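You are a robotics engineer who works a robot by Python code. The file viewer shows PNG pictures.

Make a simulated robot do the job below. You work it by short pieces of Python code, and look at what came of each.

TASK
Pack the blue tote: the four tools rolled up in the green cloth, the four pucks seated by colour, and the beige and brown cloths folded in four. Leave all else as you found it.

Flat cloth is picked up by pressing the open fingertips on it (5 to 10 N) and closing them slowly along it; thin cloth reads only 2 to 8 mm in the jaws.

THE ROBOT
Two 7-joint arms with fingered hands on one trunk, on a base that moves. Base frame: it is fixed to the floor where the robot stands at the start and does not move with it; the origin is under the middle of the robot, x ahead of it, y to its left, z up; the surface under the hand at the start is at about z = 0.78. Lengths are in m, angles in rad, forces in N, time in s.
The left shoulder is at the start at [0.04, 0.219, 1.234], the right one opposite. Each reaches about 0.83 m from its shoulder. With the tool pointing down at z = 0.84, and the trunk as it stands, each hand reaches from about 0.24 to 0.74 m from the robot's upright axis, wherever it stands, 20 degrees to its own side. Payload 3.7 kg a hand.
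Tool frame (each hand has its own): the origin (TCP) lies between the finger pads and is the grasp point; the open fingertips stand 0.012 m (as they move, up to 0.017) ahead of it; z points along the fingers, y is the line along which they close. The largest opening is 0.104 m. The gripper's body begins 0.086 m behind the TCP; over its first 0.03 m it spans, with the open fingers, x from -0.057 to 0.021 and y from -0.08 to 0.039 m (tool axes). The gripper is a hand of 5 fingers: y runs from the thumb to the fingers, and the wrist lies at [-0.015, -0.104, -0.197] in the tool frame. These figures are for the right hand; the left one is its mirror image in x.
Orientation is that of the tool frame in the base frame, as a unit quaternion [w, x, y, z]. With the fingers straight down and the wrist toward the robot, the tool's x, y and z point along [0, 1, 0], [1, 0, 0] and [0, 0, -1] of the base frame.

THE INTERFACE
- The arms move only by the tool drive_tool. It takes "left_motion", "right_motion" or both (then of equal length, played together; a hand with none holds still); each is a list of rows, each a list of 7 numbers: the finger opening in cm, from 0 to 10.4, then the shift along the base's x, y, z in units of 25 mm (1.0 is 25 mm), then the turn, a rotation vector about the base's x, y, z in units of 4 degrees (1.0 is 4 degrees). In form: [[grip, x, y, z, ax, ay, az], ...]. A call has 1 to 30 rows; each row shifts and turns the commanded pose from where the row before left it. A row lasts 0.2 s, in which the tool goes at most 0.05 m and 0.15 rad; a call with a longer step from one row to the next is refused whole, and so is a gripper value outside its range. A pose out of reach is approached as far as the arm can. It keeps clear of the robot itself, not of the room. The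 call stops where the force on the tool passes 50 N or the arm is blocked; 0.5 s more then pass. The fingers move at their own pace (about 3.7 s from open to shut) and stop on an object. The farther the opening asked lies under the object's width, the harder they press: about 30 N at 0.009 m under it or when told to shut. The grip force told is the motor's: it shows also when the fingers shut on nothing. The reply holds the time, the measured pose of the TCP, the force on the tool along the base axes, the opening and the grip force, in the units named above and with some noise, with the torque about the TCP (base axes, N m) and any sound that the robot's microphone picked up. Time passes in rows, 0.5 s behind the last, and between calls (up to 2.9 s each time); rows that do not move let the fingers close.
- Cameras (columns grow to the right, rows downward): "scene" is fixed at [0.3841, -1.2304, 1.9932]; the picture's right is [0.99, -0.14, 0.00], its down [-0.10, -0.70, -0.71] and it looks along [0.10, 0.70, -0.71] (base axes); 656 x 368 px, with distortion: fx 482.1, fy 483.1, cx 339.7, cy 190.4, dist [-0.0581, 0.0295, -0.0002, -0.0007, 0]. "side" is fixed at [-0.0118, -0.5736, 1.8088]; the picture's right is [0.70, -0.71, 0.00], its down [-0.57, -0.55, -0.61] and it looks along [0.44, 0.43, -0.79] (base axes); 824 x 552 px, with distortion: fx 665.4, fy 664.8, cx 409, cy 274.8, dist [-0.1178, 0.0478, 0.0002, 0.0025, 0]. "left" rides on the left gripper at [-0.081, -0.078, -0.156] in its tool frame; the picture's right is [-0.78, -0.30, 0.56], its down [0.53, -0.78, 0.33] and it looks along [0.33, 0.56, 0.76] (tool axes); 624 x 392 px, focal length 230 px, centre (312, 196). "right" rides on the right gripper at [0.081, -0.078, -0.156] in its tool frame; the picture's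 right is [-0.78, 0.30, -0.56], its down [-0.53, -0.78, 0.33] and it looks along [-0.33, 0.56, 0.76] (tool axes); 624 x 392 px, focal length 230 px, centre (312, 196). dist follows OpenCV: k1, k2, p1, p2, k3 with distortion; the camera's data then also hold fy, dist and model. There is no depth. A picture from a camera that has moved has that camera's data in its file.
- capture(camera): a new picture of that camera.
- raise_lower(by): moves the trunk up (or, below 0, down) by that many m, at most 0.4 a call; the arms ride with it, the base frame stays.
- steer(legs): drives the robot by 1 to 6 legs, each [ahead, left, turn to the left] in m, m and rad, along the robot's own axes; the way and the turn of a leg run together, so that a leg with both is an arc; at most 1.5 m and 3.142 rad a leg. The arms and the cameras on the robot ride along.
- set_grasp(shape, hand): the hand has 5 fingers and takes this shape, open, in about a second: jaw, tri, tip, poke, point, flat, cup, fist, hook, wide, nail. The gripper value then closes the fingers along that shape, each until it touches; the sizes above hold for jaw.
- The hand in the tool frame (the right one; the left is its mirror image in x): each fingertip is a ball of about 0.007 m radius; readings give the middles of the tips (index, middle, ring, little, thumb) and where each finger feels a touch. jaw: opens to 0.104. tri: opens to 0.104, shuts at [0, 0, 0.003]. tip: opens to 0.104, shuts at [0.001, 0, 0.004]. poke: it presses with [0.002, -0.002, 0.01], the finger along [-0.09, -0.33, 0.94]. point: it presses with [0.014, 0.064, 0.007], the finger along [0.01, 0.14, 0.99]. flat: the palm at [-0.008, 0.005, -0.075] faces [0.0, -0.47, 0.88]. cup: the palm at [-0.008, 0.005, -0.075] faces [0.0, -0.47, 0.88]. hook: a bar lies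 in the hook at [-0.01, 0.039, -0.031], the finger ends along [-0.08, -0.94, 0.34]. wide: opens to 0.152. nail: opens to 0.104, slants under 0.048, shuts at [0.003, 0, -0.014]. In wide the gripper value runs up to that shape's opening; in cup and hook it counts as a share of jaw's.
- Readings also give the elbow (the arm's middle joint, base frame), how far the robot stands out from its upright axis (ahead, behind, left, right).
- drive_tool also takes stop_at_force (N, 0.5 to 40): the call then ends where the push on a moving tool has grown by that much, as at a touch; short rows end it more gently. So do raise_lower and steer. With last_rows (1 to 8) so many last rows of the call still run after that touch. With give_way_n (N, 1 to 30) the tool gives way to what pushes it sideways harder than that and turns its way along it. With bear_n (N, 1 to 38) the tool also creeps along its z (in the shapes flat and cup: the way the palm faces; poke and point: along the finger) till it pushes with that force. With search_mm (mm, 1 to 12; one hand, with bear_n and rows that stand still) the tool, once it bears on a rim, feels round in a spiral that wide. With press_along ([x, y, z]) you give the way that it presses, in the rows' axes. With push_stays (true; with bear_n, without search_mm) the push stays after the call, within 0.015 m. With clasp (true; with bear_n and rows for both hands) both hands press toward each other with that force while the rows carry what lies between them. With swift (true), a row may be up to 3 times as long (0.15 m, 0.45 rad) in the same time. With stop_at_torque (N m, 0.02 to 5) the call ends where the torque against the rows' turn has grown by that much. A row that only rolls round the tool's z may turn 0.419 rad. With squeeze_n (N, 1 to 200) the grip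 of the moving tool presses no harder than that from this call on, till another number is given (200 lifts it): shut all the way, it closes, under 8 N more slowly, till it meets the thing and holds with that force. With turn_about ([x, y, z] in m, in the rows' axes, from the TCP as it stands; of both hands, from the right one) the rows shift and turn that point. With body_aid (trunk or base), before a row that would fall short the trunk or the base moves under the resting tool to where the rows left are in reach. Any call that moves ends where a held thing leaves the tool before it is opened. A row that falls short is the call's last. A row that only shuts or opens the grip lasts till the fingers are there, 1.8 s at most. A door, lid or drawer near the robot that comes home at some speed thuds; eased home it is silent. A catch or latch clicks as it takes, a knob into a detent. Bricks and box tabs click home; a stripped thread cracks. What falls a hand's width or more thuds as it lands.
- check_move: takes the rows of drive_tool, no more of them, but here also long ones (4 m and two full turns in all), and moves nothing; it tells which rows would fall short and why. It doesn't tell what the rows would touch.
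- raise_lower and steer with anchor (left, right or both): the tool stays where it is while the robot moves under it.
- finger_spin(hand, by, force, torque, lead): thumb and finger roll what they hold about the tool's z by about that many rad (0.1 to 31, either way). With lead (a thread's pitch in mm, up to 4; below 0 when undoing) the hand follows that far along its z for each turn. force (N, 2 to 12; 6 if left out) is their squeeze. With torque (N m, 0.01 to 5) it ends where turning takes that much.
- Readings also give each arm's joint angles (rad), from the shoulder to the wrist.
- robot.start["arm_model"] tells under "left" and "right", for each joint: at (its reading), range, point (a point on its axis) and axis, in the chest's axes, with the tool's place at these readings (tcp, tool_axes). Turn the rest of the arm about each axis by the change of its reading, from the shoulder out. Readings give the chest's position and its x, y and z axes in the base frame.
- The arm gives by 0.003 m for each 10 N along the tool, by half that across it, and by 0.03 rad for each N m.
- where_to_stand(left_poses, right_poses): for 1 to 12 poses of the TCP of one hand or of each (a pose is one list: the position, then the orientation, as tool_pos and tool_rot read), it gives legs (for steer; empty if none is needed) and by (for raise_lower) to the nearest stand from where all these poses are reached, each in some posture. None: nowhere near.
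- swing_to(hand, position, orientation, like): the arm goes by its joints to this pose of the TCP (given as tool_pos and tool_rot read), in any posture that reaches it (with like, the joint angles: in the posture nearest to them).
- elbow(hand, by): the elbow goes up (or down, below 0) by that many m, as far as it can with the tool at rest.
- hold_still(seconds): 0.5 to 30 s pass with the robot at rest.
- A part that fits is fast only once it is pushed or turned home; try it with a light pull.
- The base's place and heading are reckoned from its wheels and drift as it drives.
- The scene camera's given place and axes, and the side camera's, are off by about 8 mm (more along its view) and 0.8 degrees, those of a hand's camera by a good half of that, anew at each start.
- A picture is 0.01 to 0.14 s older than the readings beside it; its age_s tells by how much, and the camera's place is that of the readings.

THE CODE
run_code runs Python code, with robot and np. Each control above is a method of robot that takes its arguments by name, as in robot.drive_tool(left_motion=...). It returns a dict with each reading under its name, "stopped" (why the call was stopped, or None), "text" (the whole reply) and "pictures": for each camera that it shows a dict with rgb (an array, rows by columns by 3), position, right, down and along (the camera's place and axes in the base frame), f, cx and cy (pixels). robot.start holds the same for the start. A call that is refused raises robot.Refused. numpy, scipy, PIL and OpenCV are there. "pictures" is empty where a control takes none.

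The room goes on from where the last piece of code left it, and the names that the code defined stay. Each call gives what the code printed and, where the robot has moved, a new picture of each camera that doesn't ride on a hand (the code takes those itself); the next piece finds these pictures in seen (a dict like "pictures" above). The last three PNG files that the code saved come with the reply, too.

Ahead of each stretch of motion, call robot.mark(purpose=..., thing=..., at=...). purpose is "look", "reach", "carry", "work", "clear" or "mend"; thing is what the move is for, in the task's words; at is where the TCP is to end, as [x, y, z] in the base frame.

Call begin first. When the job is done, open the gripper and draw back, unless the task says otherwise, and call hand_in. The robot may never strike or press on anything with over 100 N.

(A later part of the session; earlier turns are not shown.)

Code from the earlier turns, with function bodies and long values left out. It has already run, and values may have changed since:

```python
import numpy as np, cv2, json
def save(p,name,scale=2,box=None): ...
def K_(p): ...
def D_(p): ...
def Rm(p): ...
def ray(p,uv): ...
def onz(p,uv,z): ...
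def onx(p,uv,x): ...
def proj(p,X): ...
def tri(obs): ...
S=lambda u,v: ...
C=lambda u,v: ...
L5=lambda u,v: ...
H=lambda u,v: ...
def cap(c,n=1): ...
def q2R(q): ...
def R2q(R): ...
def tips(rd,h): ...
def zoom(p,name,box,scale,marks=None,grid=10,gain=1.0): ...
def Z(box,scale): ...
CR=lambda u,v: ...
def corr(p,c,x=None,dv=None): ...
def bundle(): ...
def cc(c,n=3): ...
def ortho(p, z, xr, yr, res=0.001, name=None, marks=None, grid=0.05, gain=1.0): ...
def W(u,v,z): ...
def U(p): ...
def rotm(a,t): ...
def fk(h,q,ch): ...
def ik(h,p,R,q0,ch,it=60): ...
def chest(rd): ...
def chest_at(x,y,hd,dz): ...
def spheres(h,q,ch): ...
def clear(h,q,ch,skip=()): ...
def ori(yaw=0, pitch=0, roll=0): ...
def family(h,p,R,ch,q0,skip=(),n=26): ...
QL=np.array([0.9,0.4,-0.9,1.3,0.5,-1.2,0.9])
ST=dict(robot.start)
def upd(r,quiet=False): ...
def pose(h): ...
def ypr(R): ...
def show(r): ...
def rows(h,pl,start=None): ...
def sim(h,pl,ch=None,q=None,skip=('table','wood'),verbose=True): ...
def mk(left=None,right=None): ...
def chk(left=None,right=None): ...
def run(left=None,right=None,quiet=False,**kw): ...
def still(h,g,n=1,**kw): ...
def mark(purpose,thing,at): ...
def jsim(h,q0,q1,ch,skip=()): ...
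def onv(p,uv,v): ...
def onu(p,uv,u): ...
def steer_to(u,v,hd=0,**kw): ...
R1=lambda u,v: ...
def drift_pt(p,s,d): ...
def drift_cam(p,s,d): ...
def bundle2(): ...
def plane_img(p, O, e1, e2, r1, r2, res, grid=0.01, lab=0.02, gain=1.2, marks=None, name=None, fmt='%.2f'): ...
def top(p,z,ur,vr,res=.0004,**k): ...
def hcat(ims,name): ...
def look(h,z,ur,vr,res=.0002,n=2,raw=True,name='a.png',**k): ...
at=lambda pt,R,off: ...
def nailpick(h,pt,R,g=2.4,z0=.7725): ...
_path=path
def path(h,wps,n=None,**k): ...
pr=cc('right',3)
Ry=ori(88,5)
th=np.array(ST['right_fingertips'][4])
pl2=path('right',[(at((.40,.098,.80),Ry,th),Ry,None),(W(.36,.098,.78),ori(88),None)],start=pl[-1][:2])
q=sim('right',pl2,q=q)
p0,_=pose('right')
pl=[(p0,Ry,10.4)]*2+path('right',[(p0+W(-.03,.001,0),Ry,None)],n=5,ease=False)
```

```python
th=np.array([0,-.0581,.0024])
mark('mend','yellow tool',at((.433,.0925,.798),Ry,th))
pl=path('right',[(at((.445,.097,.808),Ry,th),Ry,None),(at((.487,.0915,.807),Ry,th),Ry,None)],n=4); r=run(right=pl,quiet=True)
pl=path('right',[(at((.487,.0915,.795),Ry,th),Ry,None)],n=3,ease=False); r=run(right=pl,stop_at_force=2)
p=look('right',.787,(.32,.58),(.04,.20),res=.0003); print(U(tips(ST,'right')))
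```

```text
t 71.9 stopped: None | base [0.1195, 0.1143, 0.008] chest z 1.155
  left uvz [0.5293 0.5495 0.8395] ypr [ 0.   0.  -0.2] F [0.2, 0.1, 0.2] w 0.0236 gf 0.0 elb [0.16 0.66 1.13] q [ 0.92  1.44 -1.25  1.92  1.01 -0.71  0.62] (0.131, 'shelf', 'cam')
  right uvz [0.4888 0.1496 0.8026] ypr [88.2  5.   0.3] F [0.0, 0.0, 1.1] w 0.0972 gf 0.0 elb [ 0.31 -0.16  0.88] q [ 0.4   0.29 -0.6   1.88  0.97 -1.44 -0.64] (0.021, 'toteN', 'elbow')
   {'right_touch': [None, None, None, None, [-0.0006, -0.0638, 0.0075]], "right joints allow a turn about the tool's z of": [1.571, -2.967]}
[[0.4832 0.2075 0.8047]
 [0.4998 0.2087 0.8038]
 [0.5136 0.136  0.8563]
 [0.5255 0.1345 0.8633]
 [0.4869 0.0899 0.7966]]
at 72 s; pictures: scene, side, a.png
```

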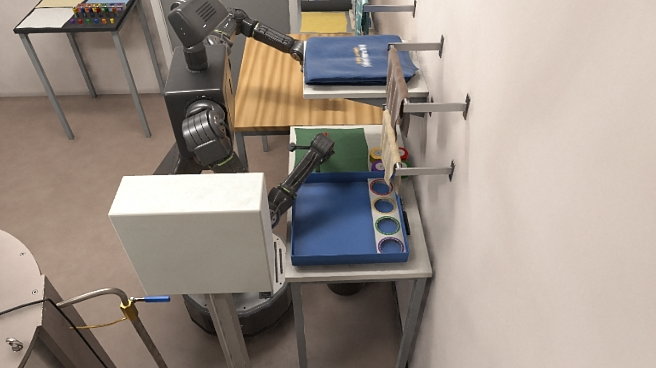

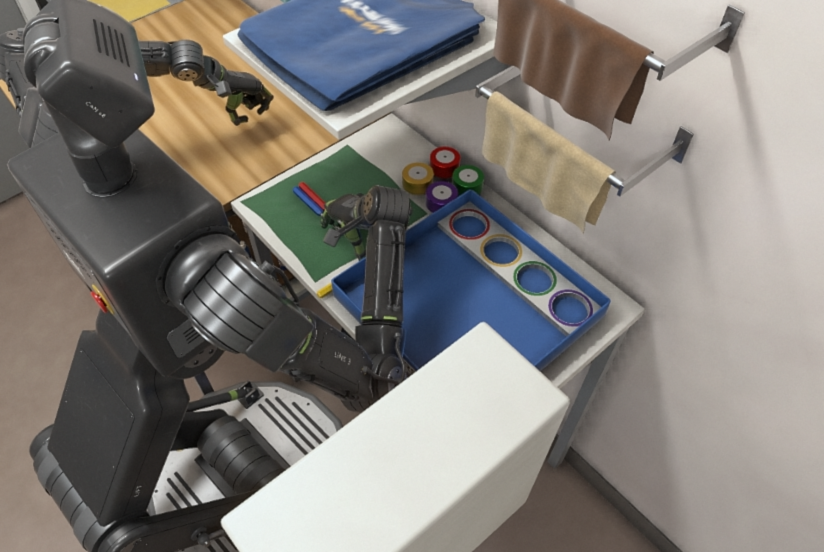

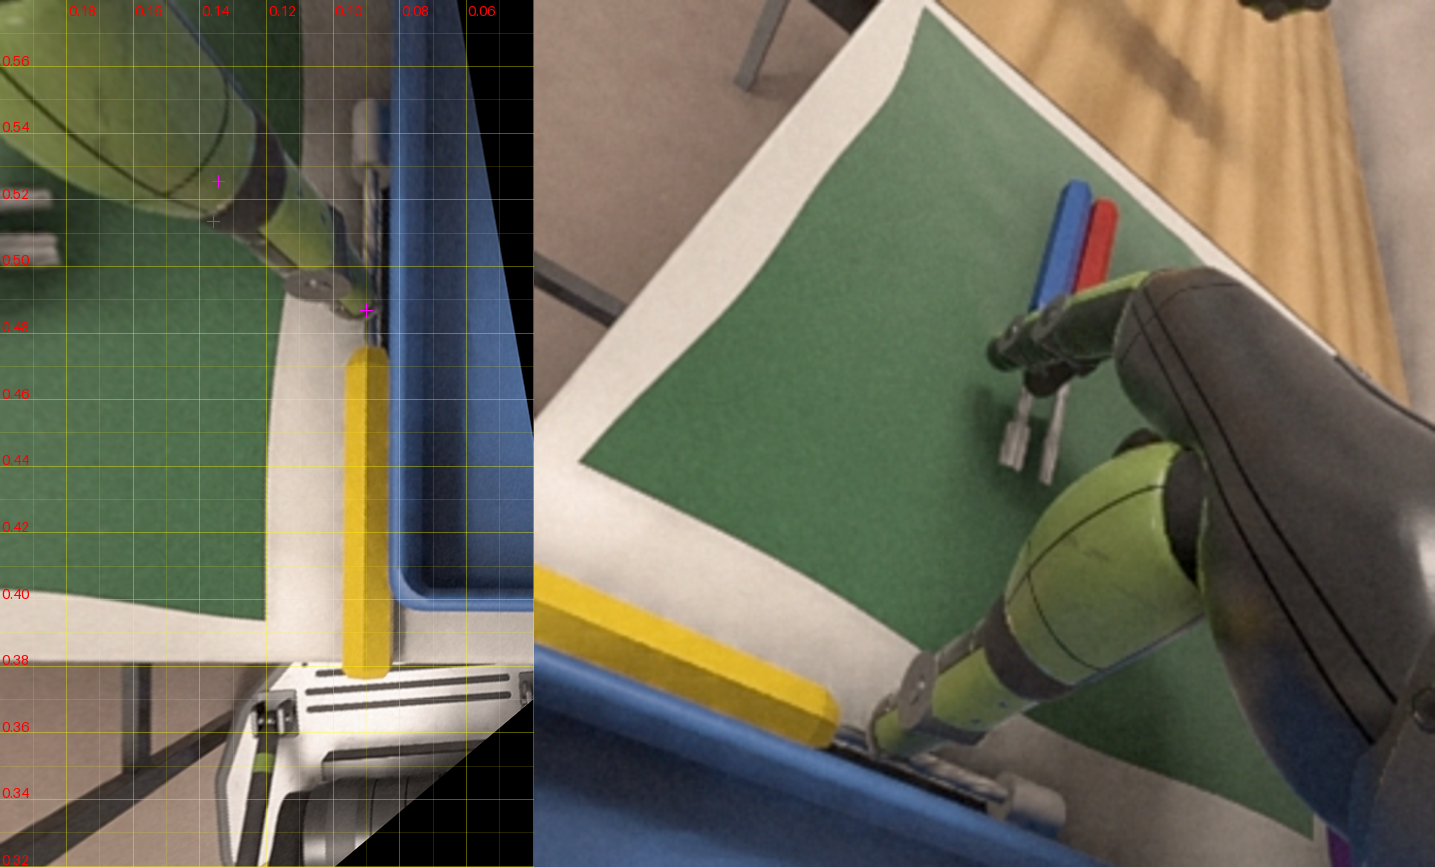

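```python
p0,_=pose('right'); mark('work','yellow tool (push it out from beside the tote)',p0+W(-.047,.002,0))
pl=path('right',[(p0+W(-.004,.0005,.0005),Ry,None),(p0+W(-.047,.002,.0005),Ry,None)],n=8,ease=False); r=run(right=pl,stop_at_force=7)
p=look('right',.787,(.30,.58),(.04,.20),res=.00035); print(U(tips(ST,'right')))
```

```text
t 74.7 stopped: None | base [0.1195, 0.1143, 0.008] chest z 1.1547
  left uvz [0.5292 0.5495 0.8395] ypr [ 0.   0.  -0.2] F [0.4, 0.1, 0.2] w 0.0236 gf 0.2 elb [0.16 0.66 1.13] q [ 0.92  1.44 -1.25  1.92  1.01 -0.71  0.62] (0.132, 'shelf', 'cam')
  right uvz [0.4415 0.1511 0.803 ] ypr [87.8  4.8 -0.2] F [0.1, 0.0, 0.1] w 0.0952 gf 0.0 elb [ 0.28 -0.17  0.87] q [ 0.29  0.31 -0.63  2.05  0.89 -1.46 -0.56] (0.032, 'toteN', 'elbow')
   {"right joints allow a turn about the tool's z of": [1.396, -3.316]}
[[0.4364 0.2091 0.8048]
 [0.453  0.2101 0.804 ]
 [0.4658 0.1376 0.8569]
 [0.4777 0.136  0.8641]
 [0.4392 0.0921 0.7972]]
at 75 s; pictures: scene, side, a.png
```

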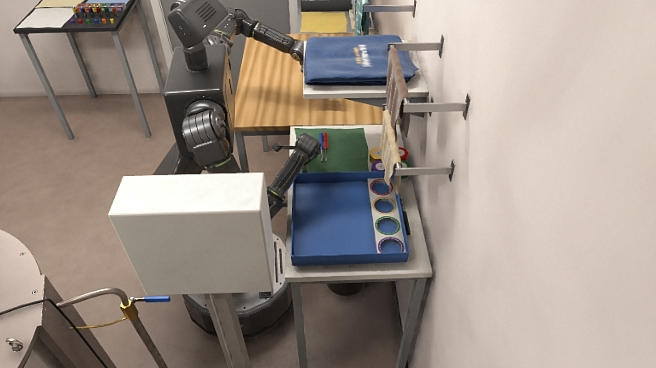

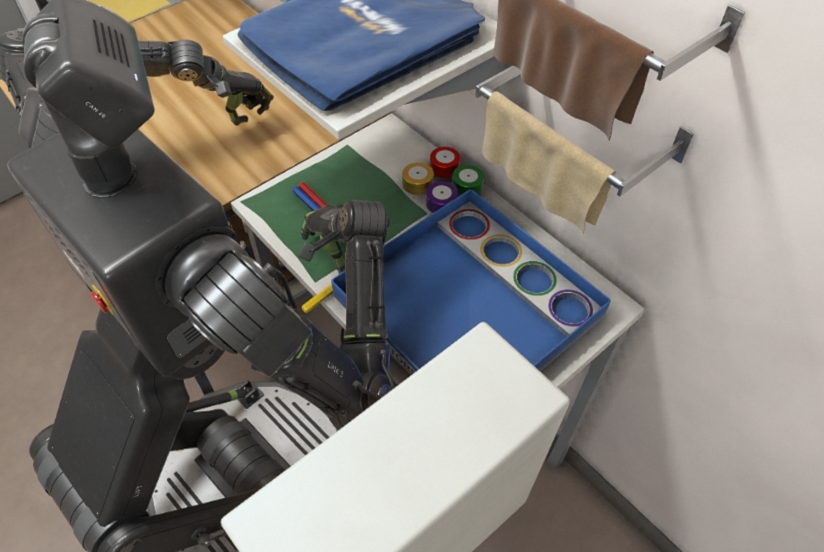

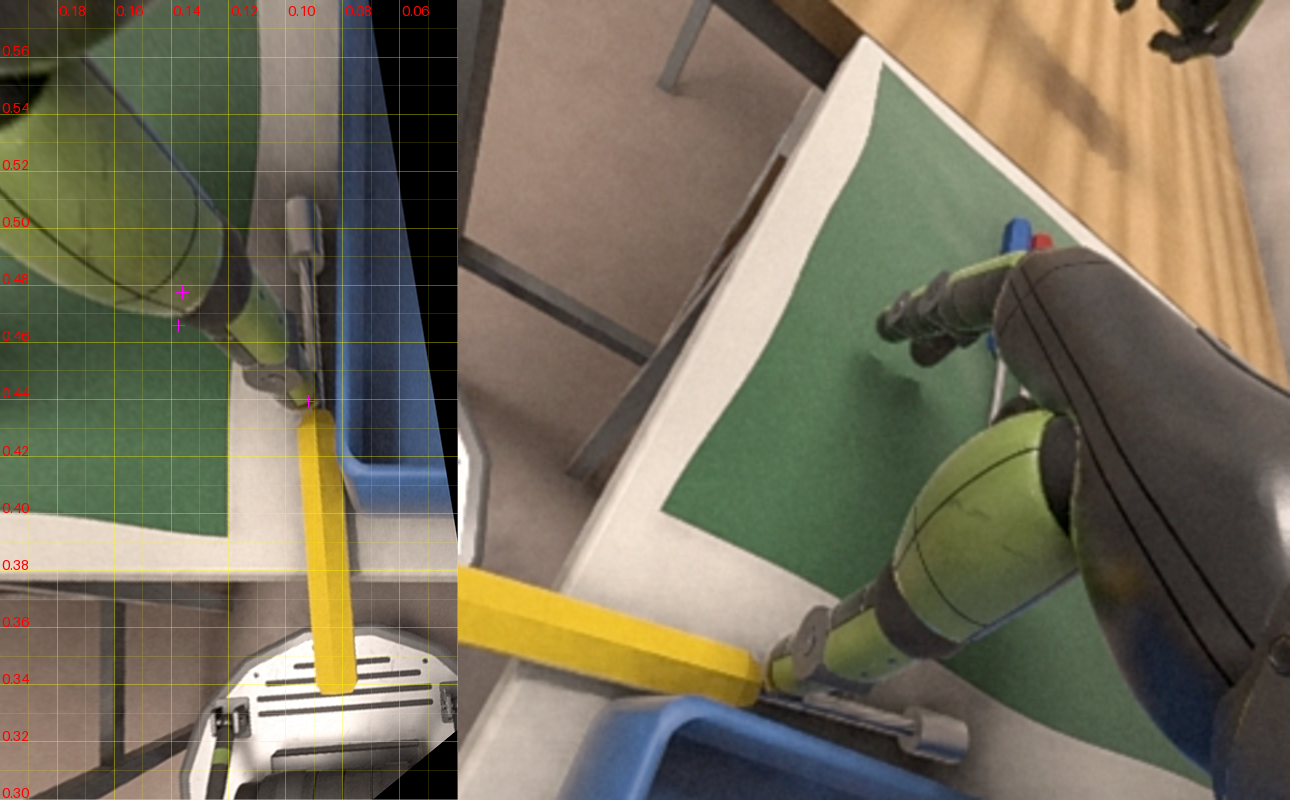

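```python
Ry2=ori(94,0); mark('reach','yellow tool',W(.361,.0835,.789))
pl=path('right',[(W(.425,.148,.83),ori(89,4),3.6),(W(.37,.10,.83),Ry2,3.6),(W(.361,.0835,.812),Ry2,3.6)],n=10); chk(right=pl); r=run(right=pl)
p=look('right',.787,(.30,.46),(.02,.16),res=.0002); print(U(tips(ST,'right')))
```

```text
sim right 10 rows worst (-0.006, 'switch', 'upper', 9) ikerr 0.0002 elbow [ 0.23 -0.23  0.88] q [ 0.14  0.51 -0.59  2.35  0.96 -1.55 -0.55]
 check: ['every row is in reach']
t 78.1 stopped: None | base [0.1195, 0.1143, 0.008] chest z 1.1547
  left uvz [0.529  0.5496 0.8397] ypr [ 0.   0.  -0.2] F [0.0, -0.3, 0.0] w 0.0236 gf 0.0 elb [0.16 0.66 1.13] q [ 0.92  1.44 -1.25  1.91  1.01 -0.71  0.62] (0.132, 'shelf', 'cam')
  right uvz [0.3613 0.084  0.8121] ypr [93.8  0.3 -0.3] F [0.0, 0.0, -0.1] w 0.0374 gf 0.0 elb [ 0.23 -0.24  0.88] q [ 0.13  0.51 -0.6   2.36  0.95 -1.54 -0.55] (-0.006, 'switch', 'upper')
   {"right joints allow a turn about the tool's z of": [0.524, -4.189]}
[[0.3508 0.1085 0.8081]
 [0.3666 0.1105 0.8088]
 [0.3853 0.078  0.8671]
 [0.3985 0.078  0.8744]
 [0.3626 0.0584 0.8108]]
at 78 s; pictures: scene, side, a.png
```

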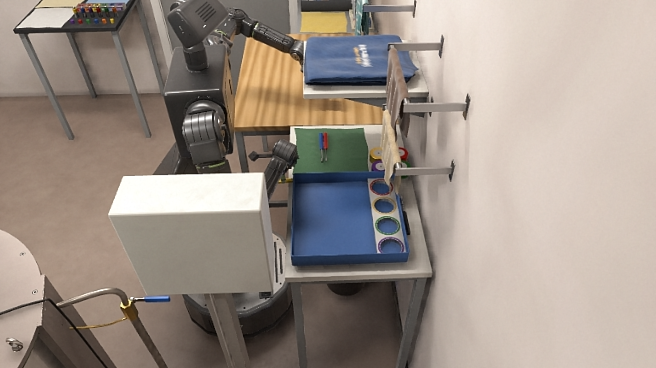

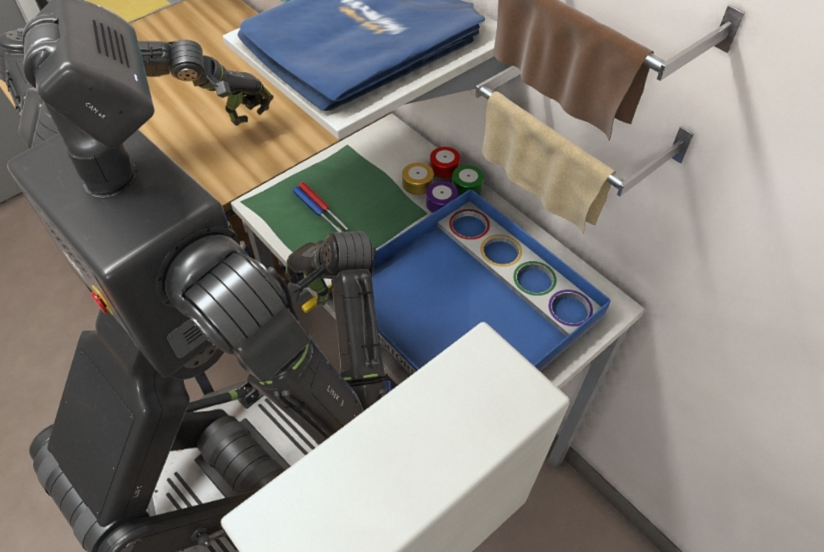

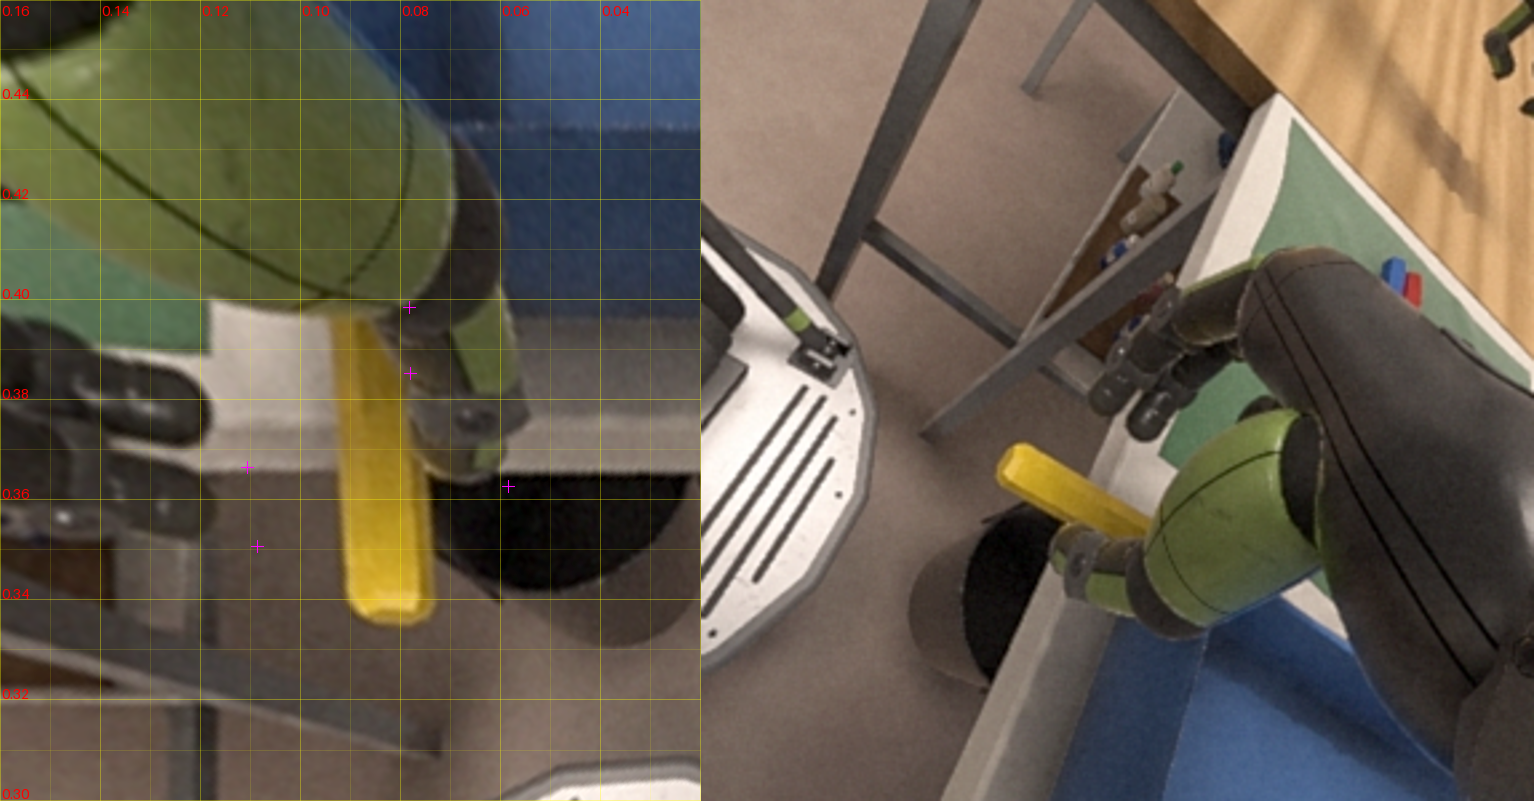

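```python
_run=run
def run(left=None,right=None,minc=.004,skip=('table','wood'),**kw):
    for h,pl in(('left',left),('right',right)):
        if pl:
            q=np.array(ST[h+'_joint angles']); ch=chest(ST)
            for i,(p,R,g) in enumerate(pl):
                q,e=ik(h,p,R,q,ch); c=clear(h,q,ch,skip)
                if c[0]<minc or e>.004: raise RuntimeError(('model refuses',h,i,c,e,q.round(2)))
    return _run(left,right,**kw)
r=upd(robot.elbow(hand='right',by=-.025))
pl=path('right',[(W(.365,.084,.7893),Ry2,3.6)],n=4,ease=False); r=run(right=pl,stop_at_force=3,skip=('table','wood','toteN','toteL'))
r=still('right',0,1,squeeze_n=8); print(ST['right_fingertips'])
p=look('right',.787,(.30,.46),(.02,.16),res=.0002)
```

```text
t 78.9 stopped: None | base [0.1195, 0.1143, 0.008] chest z 1.1543
  left uvz [0.5287 0.55   0.8395] ypr [ 0.1  0.  -0.2] F [0.2, -0.1, -0.4] w 0.0236 gf 0.1 elb [0.16 0.66 1.12] q [ 0.92  1.44 -1.25  1.92  1.01 -0.72  0.62] (0.131, 'shelf', 'cam')
  right uvz [0.3608 0.0842 0.8116] ypr [93.8  0.3 -0.1] F [-0.2, -0.3, -0.3] w 0.0374 gf 0.0 elb [ 0.2  -0.19  0.85] q [ 0.02  0.33 -0.44  2.36  0.87 -1.72 -0.68] (0.04, 'toteN', 'knuckle')
t 80.4 stopped: None | base [0.1195, 0.1143, 0.008] chest z 1.1544
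  left uvz [0.5289 0.5495 0.8398] ypr [ 0.   0.  -0.2] F [0.3, -0.2, -0.1] w 0.0236 gf 0.1 elb [0.16 0.66 1.12] q [ 0.92  1.44 -1.25  1.92  1.01 -0.72  0.62] (0.131, 'shelf', 'cam')
  right uvz [0.3643 0.0835 0.7895] ypr [94.3 -0.3 -0.1] F [0.3, 0.0, 0.2] w 0.0374 gf 0.0 elb [ 0.19 -0.19  0.85] q [-0.    0.34 -0.46  2.3   0.84 -1.66 -0.74] (0.021, 'toteN', 'knuckle')
   {"right joints allow a turn about the tool's z of": [1.047, -4.189]}
t 82.3 stopped: None | base [0.1195, 0.1143, 0.008] chest z 1.1544
  left uvz [0.529  0.5495 0.8398] ypr [ 0.   0.  -0.2] F [0.1, -0.1, -0.2] w 0.0236 gf 0.0 elb [0.16 0.66 1.12] q [ 0.92  1.44 -1.25  1.92  1.01 -0.71  0.62] (0.131, 'shelf', 'cam')
  right uvz [0.3644 0.0837 0.7897] ypr [94.3 -0.3 -0.1] F [0.0, 0.0, 0.1] w 0.0112 gf 7.7 elb [ 0.19 -0.19  0.85] q [-0.    0.34 -0.46  2.3   0.84 -1.66 -0.74] (0.022, 'toteN', 'knuckle')
   {'left_mean force': [0.25, -0.15, -0.17], 'right_mean force': [0.04, -0.08, 0.2], 'right_touch': [[0.0091, 0.0051, 0.0017], [-0.0091, 0.0034, 0.0019], None, None, [-0.0005, -0.0112, 0.0035]], "right joints allow a turn about the tool's z of": [1.047, -4.189]}
[[0.0096, 0.0086, 0.0047], [-0.0088, 0.0093, 0.0039], [-0.0251, -0.0073, -0.06], [-0.0362, -0.0082, -0.0659], [0.0007, -0.0166, 0.0033]]
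at 82 s; pictures: scene, side, a.png
```

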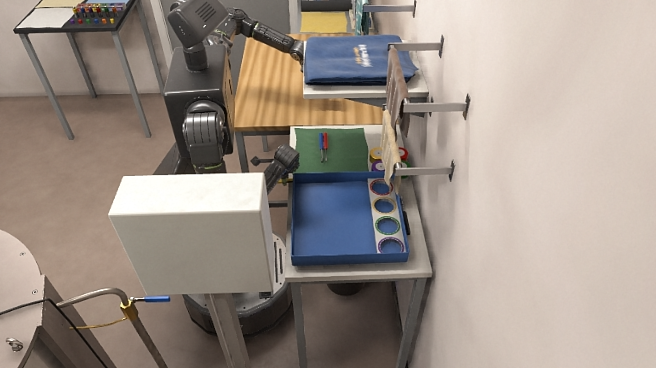

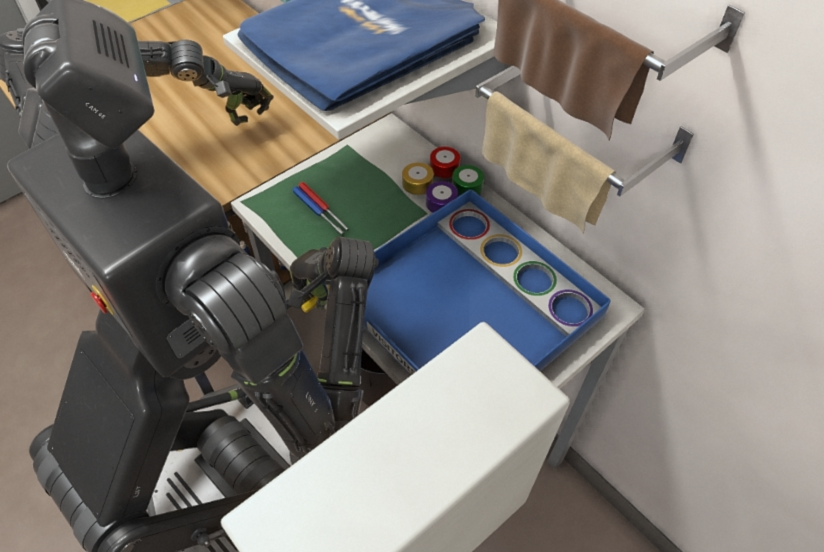

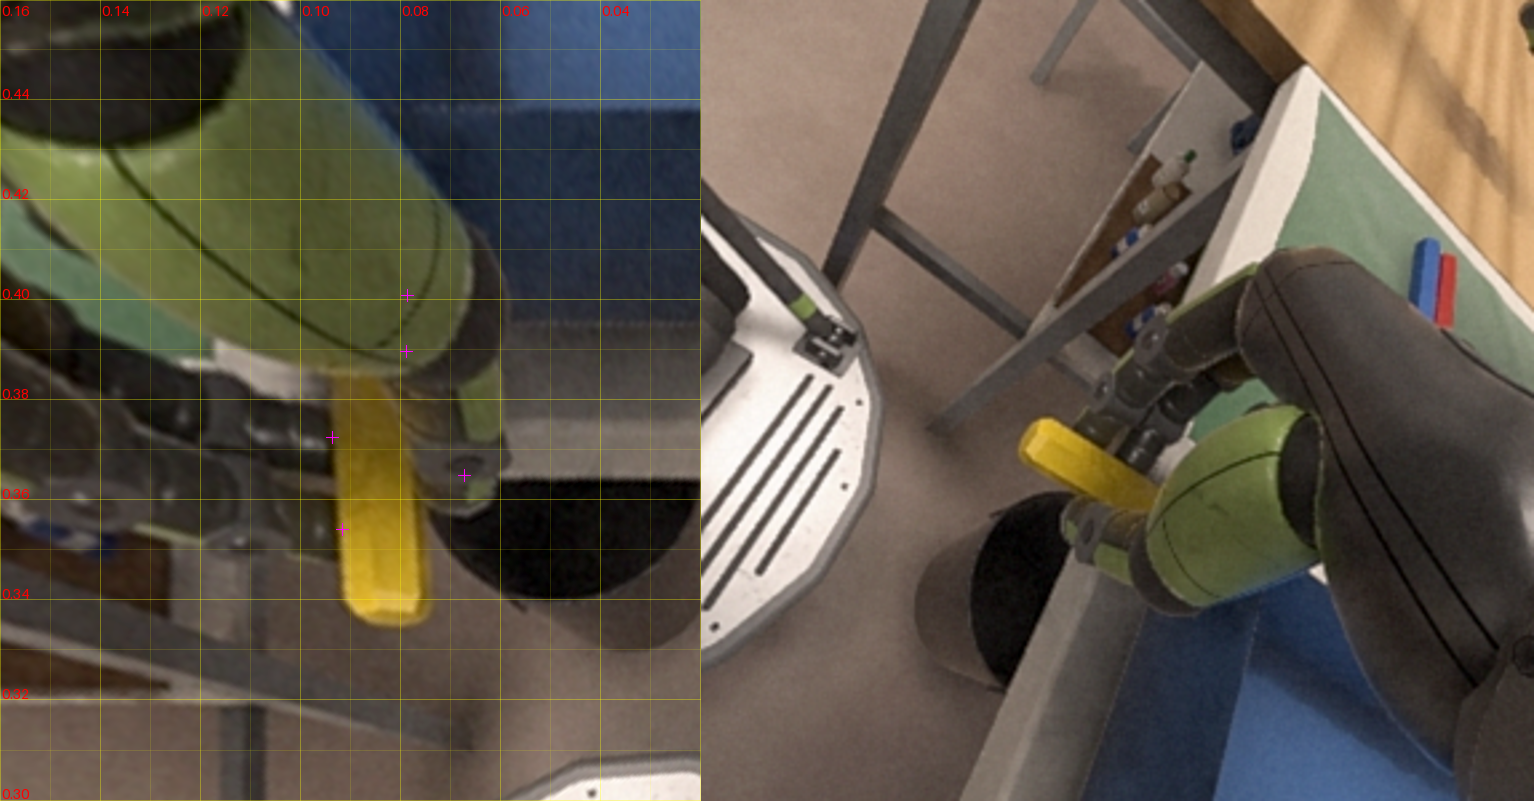

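```python
mark('carry','yellow tool',W(.514,.33,.81))
pl=path('right',[(W(.366,.087,.799),Ry2,0),(W(.385,.125,.808),Ry2,0),(W(.41,.16,.822),ori(88),0)],n=7); r=run(right=pl,skip=('table','wood','toteN','toteL'))
pl=path('right',[(W(.47,.26,.83),ori(45),0),(W(.514,.33,.823),ori(0),0)],n=14); chk(right=pl)
p=look('right',.82,(.36,.60),(.08,.24),res=.0003)
```

```text
t 84.2 stopped: None | base [0.1195, 0.1143, 0.008] chest z 1.1545
  left uvz [0.5292 0.5495 0.8396] ypr [ 0.  -0.1 -0.1] F [0.4, -0.1, -0.2] w 0.0236 gf 0.0 elb [0.16 0.66 1.12] q [ 0.92  1.44 -1.25  1.92  1.01 -0.72  0.62] (0.131, 'shelf', 'cam')
  right uvz [0.4109 0.16   0.8217] ypr [87.8  0.3  0.2] F [-0.1, 0.1, -0.6] w 0.0112 gf 7.9 elb [ 0.27 -0.15  0.86] q [ 0.29  0.22 -0.67  2.15  0.78 -1.63 -0.44] (0.042, 'toteN', 'elbow')
   {'right_touch': [[0.0094, 0.0041, 0.0029], [-0.0091, 0.0045, 0.0024], None, None, [0.0, -0.0107, 0.0035]], "right joints allow a turn about the tool's z of": [1.396, -3.491]}
 sim right 14 rows worst (0.041, 'toteN', 'elbow', 1) ikerr 0.0001 elbow [0.33 0.05 0.92] q [ 0.6  -0.37 -1.05  1.39 -0.24 -1.73  1.11]
 check: ['every row is in reach']
at 84 s; pictures: scene, side, a.png
```

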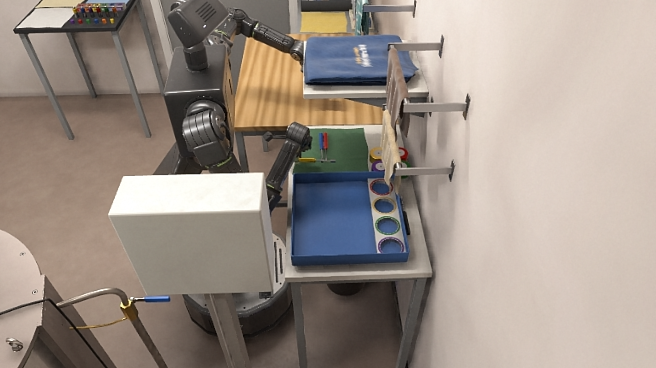

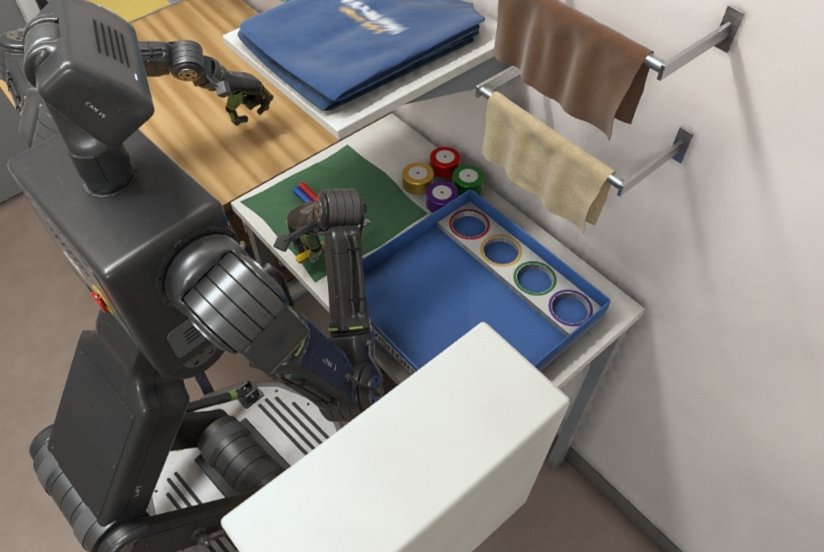

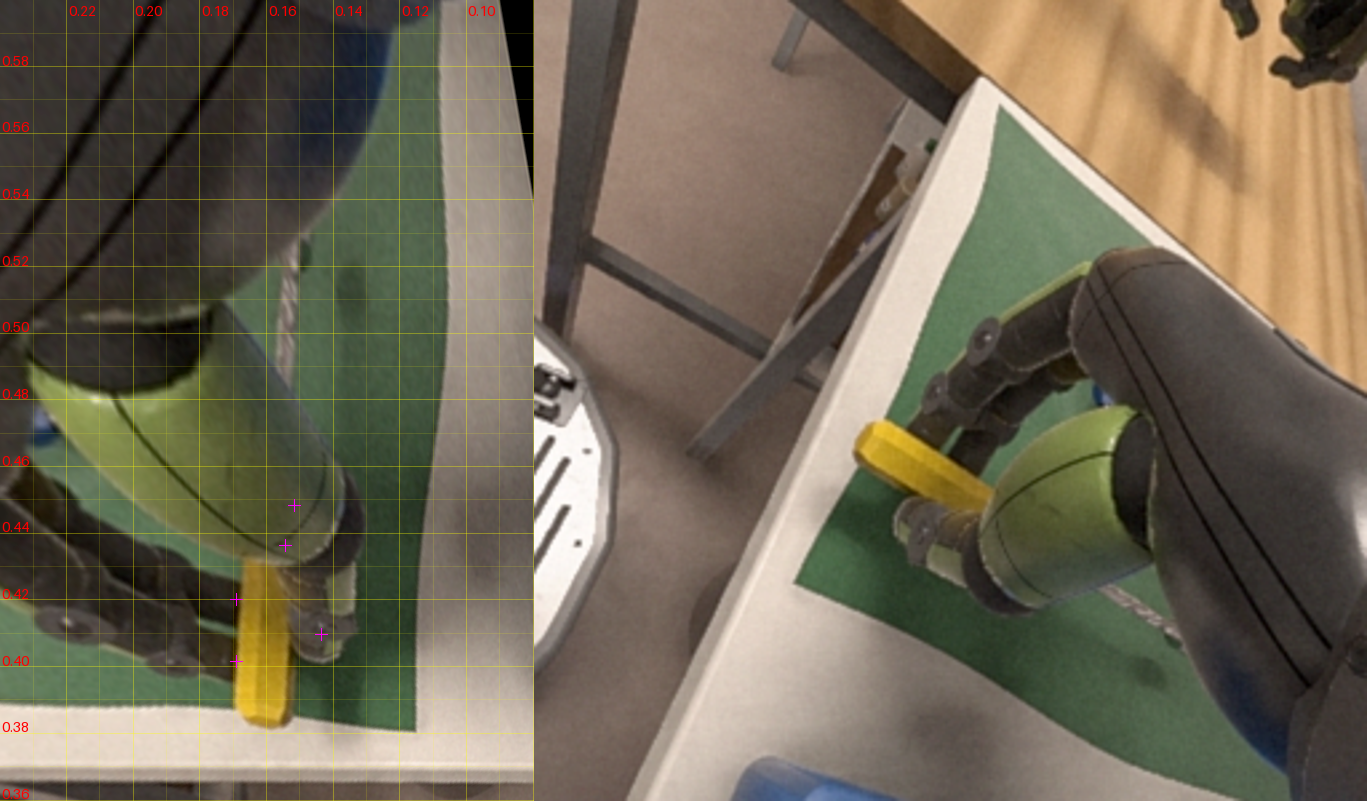

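```python
Ry3=ori(1,0)
pl=path('right',[(W(.47,.26,.83),ori(45),0),(W(.513,.33,.821),Ry3,0)],n=14); r=run(right=pl)
pr=cc('right',3); pl_=cc('left',3)
hcat([top(pr,.7895,(.44,.58),(.15,.40),.0003,marks=list(tips(ST,'right'))),zoom(pr,None,(156,100,468,360),1.8,gain=1.3)],'a.png'); zoom(pl_,'b.png',(300,0,624,250),3.5,gain=1.2)
```

```text
t 88.8 stopped: None | base [0.1195, 0.1143, 0.008] chest z 1.1548
  left uvz [0.5294 0.5497 0.8396] ypr [ 0.   0.  -0.2] F [-0.1, 0.0, 0.0] w 0.0236 gf 0.0 elb [0.16 0.66 1.13] q [ 0.92  1.44 -1.25  1.92  1.   -0.72  0.62] (0.131, 'shelf', 'cam')
  right uvz [0.513  0.3304 0.8209] ypr [ 1.1 -0.3 -0.2] F [0.0, -0.4, 0.1] w 0.0106 gf 8.3 elb [0.43 0.02 1.01] q [ 1.08 -0.24 -1.54  1.4   0.43 -1.68  1.61] (0.071, 'shelf', 'wrist')
   {'right_touch': [[0.0089, 0.0038, 0.0017], [-0.0095, 0.0042, 0.0021], None, None, [0.0, -0.0116, 0.0027]], "right joints allow a turn about the tool's z of": [0.175, -2.443]}
at 89 s; pictures: scene, side, a.png, b.png
```

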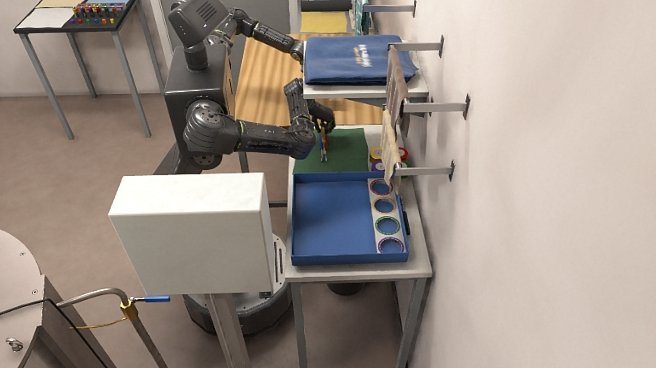

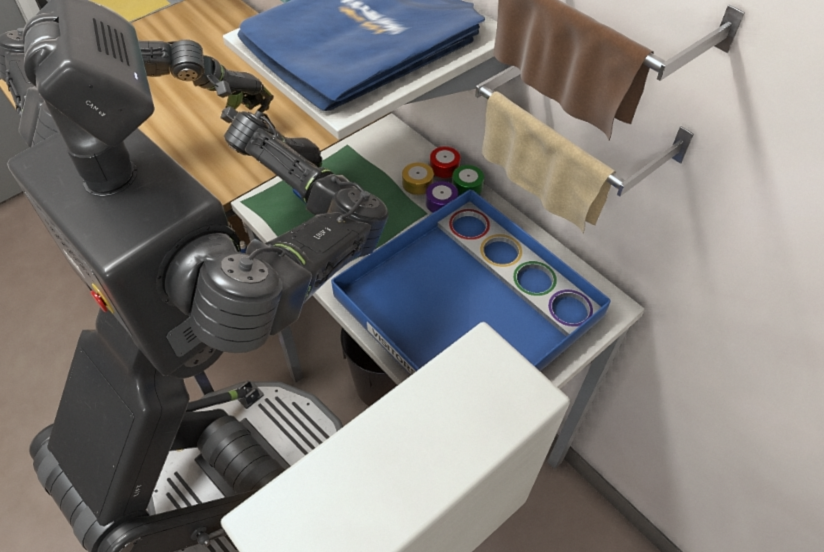

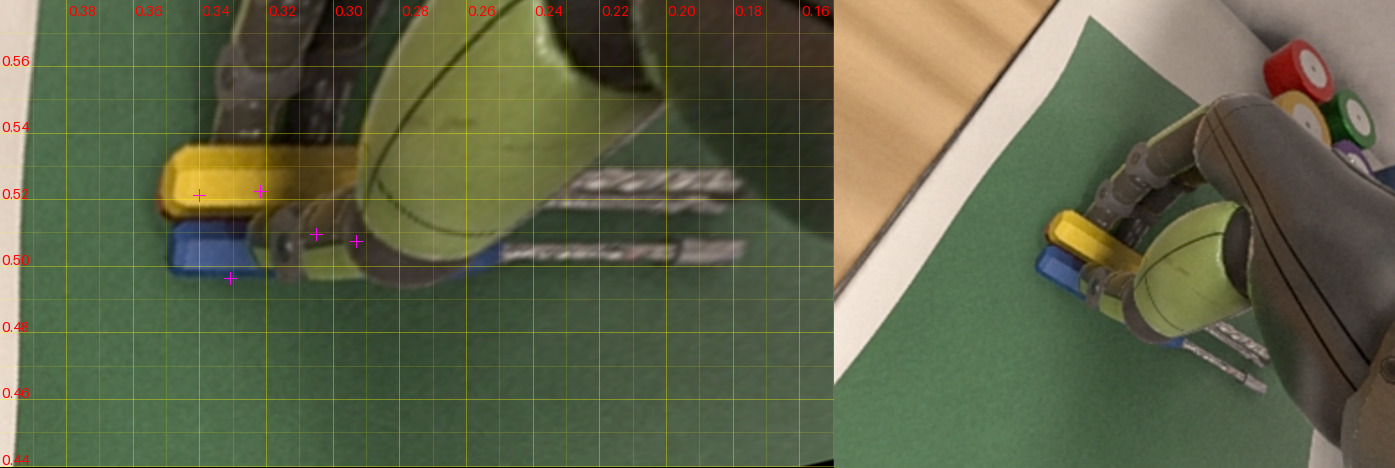

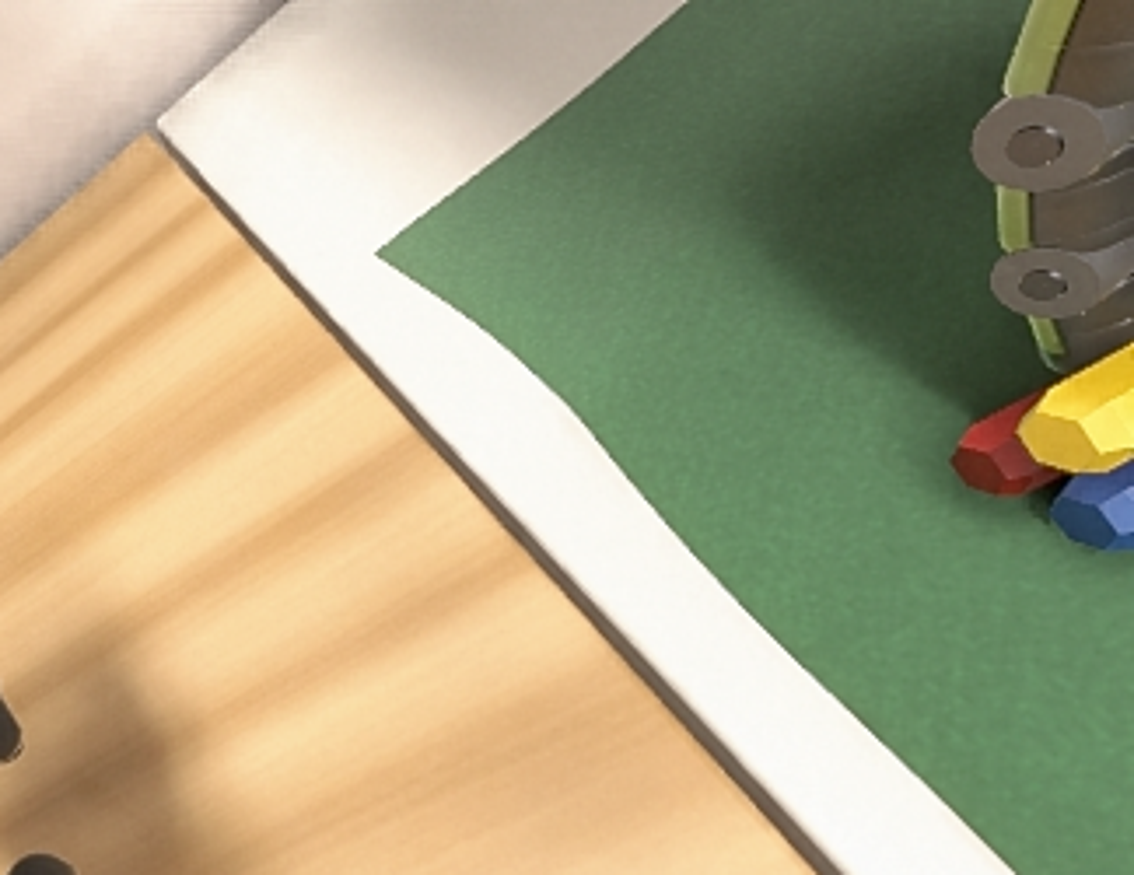

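```python
pl=path('right',[(W(.5135,.331,.806),Ry3,0)],n=3,ease=False); r=run(right=pl,stop_at_force=2,quiet=True); print(r['stopped'],U(pose('right')[0]))
mark('clear','yellow tool',W(.513,.33,.84))
r=still('right',2.6,1)
pr=cc('right',3); pl_=cc('left',3)
hcat([top(pr,.7895,(.44,.58),(.15,.40),.0003,marks=list(tips(ST,'right'))),zoom(pl_,None,(500,40,624,200),3.5,gain=1.2)],'a.png')
# way to the black tool
def show_tips(): print(U(tips(ST,'right')))
for yaw,pit,rol in [(0,0,0),(45,0,0),(45,0,-20),(30,15,0),(60,0,-15)]:
    R=ori(yaw,pit,rol); tip=np.array([.014,.064,.007])
    for v in(-.08,-.25):
        f=family('right',at((.774,v,.79),R,tip),R,chest(ST),QL,skip=('table','wood'),n=10)
        ok=[a for a in f if a[2][0]>0]; print(yaw,pit,rol,v,len(ok),len(f),max([a[2] for a in f]) if f else None)
```

```text
stopped in row 3 (right hand): the force on the tool changed by as much as was asked; the commanded pose now lies on the row's line, as far along as the tool got [0.5136 0.331  0.8077]
t 91.5 stopped: None | base [0.1195, 0.1143, 0.008] chest z 1.1548
  left uvz [0.5294 0.5498 0.8396] ypr [ 0.   0.  -0.2] F [0.3, 0.0, 0.0] w 0.0236 gf 0.0 elb [0.16 0.66 1.13] q [ 0.92  1.44 -1.25  1.92  1.   -0.72  0.62] (0.131, 'shelf', 'cam')
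  right uvz [0.5136 0.3308 0.8072] ypr [1.2 0.1 0.1] F [0.2, 0.1, -0.1] w 0.0266 gf 0.1 elb [0.42 0.02 1.01] q [ 1.05 -0.24 -1.56  1.38  0.4  -1.65  1.62] (0.081, 'shelf', 'elbow')
   {'left_mean force': [0.06, -0.06, -0.07], 'right_mean force': [0.04, 0.33, 0.58], "right joints allow a turn about the tool's z of": [0.175, -2.443]}
0 0 0 -0.08 9 20 (0.018, 'beige', 'wrist')
0 0 0 -0.25 3 20 (0.014, 'toteR', 'knuckle')
45 0 0 -0.08 0 20 (-0.028, 'beige', 'wrist')
45 0 0 -0.25 2 2 (0.014, 'toteF', 'knuckle')
45 0 -20 -0.08 4 20 (0.004, 'beige', 'wrist')
45 0 -20 -0.25 1 20 (0.016, 'switch', 'upper')
30 15 0 -0.08 3 20 (0.002, 'toteF', 'knuckle')
30 15 0 -0.25 0 19 (0.0, 'toteR', 'knuckle')
60 0 -15 -0.08 0 20 (-0.027, 'beige', 'wrist')
60 0 -15 -0.25 20 20 (0.015, 'toteF', 'knuckle')
at 92 s; pictures: scene, side, a.png
```

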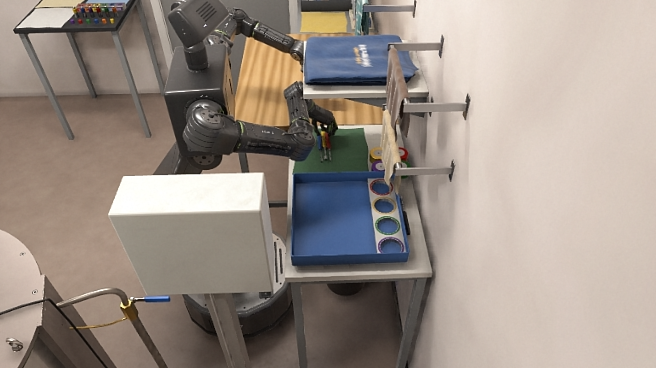

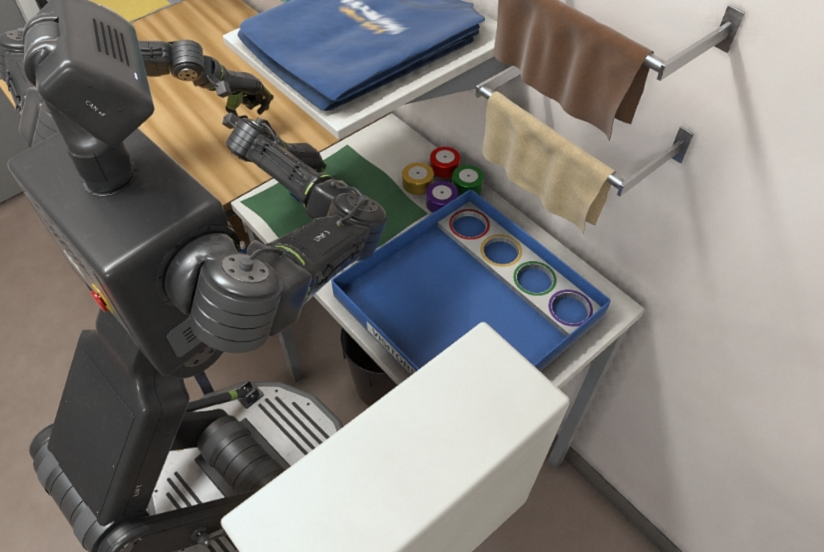

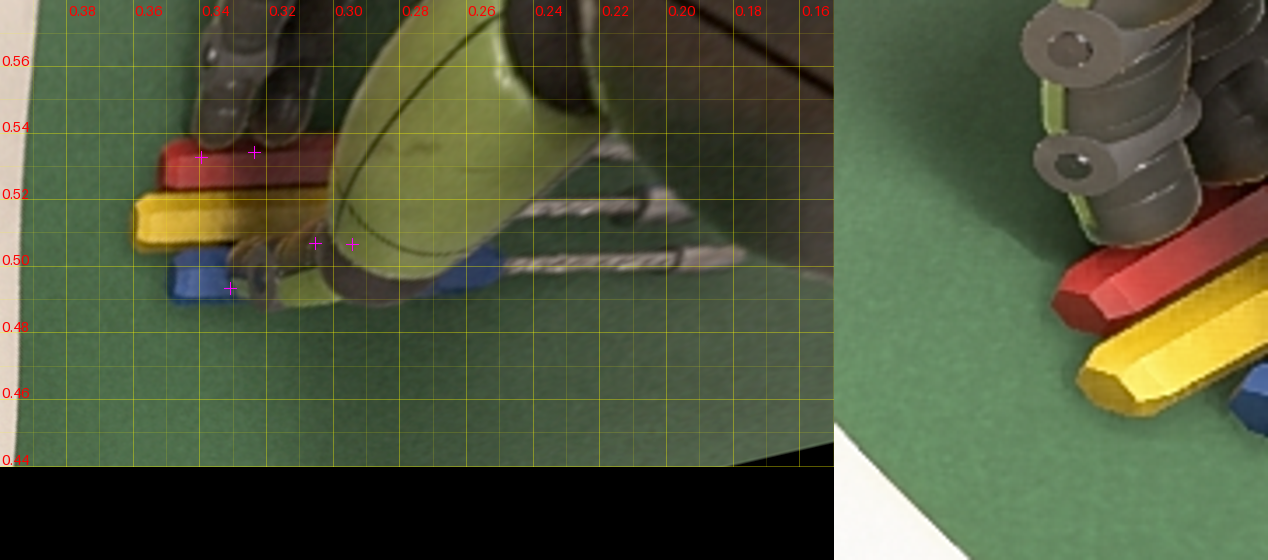

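```python
ps=cc('scene',8); top(ps,.7845,(.72,.84),(-.36,.06),.00025,name='b.png',gain=1.5)
TJ=np.array([[0.006,0.059,0.003],[-0.011,0.059,0.004],[-0.028,0.06,0],[-0.043,0.057,-0.019],[0,-0.06,0.002]])
Rk=ori(18,-2,7); print((U(TJ@Rk.T)).round(4))
pk=at((.7795,.006,.7885),Rk,TJ[2]); print(U(pk))
pl=path('right',[(W(.515,.32,.84),Ry3,2.6),(W(.56,.14,.865),ori(8,8,0),10.4),(W(.66,.03,.865),ori(15,12,5),10.4),(pk+W(0,0,.055),ori(18,8,7),10.4),(pk+[0,0,.012],Rk,10.4)]); q=sim('right',pl)
pl2=path('right',[(pk,Rk,None),(pk+W(0,-.2,0),Rk,None)],start=pl[-1][:2]); q=sim('right',pl2,q=q,skip=('table','wood','toteF'))
pl3=path('right',[(pk+W(-.01,-.2,.06),ori(10,10,7),None),(W(.75,-.35,.85),ori(0,15,0),None),(W(.765,-.35,.79),ori(0,12,0),None)],start=pl2[-1][:2]); q=sim('right',pl3,q=q)
```

```text
[[ 0.0541  0.0242 -0.0043]
 [ 0.0591  0.0082 -0.0074]
 [ 0.0655 -0.0079 -0.0055]
 [ 0.0685 -0.025   0.0116]
 [-0.0572 -0.0183  0.0001]]
[0.714  0.0139 0.794 ]
 sim right 18 rows worst (-0.02, 'beige', 'wrist', 17) ikerr 0.0002 elbow [ 0.43 -0.25  1.08] q [ 1.27  0.66 -1.59  1.39  1.07 -0.76  0.72]
 sim right 9 rows worst (-0.047, 'wbox', 'upper', 8) ikerr 0.0001 elbow [ 0.37 -0.33  1.09] q [ 1.2   0.97 -1.53  1.23  1.6  -0.63 -0.01]
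 sim right 12 rows worst (-0.06, 'wbox', 'upper', 1) ikerr 0.0001 elbow [ 0.35 -0.33  1.08] q [ 1.13  1.   -1.53  0.9   1.7  -0.31 -0.12]
at 92 s; pictures: b.png
```

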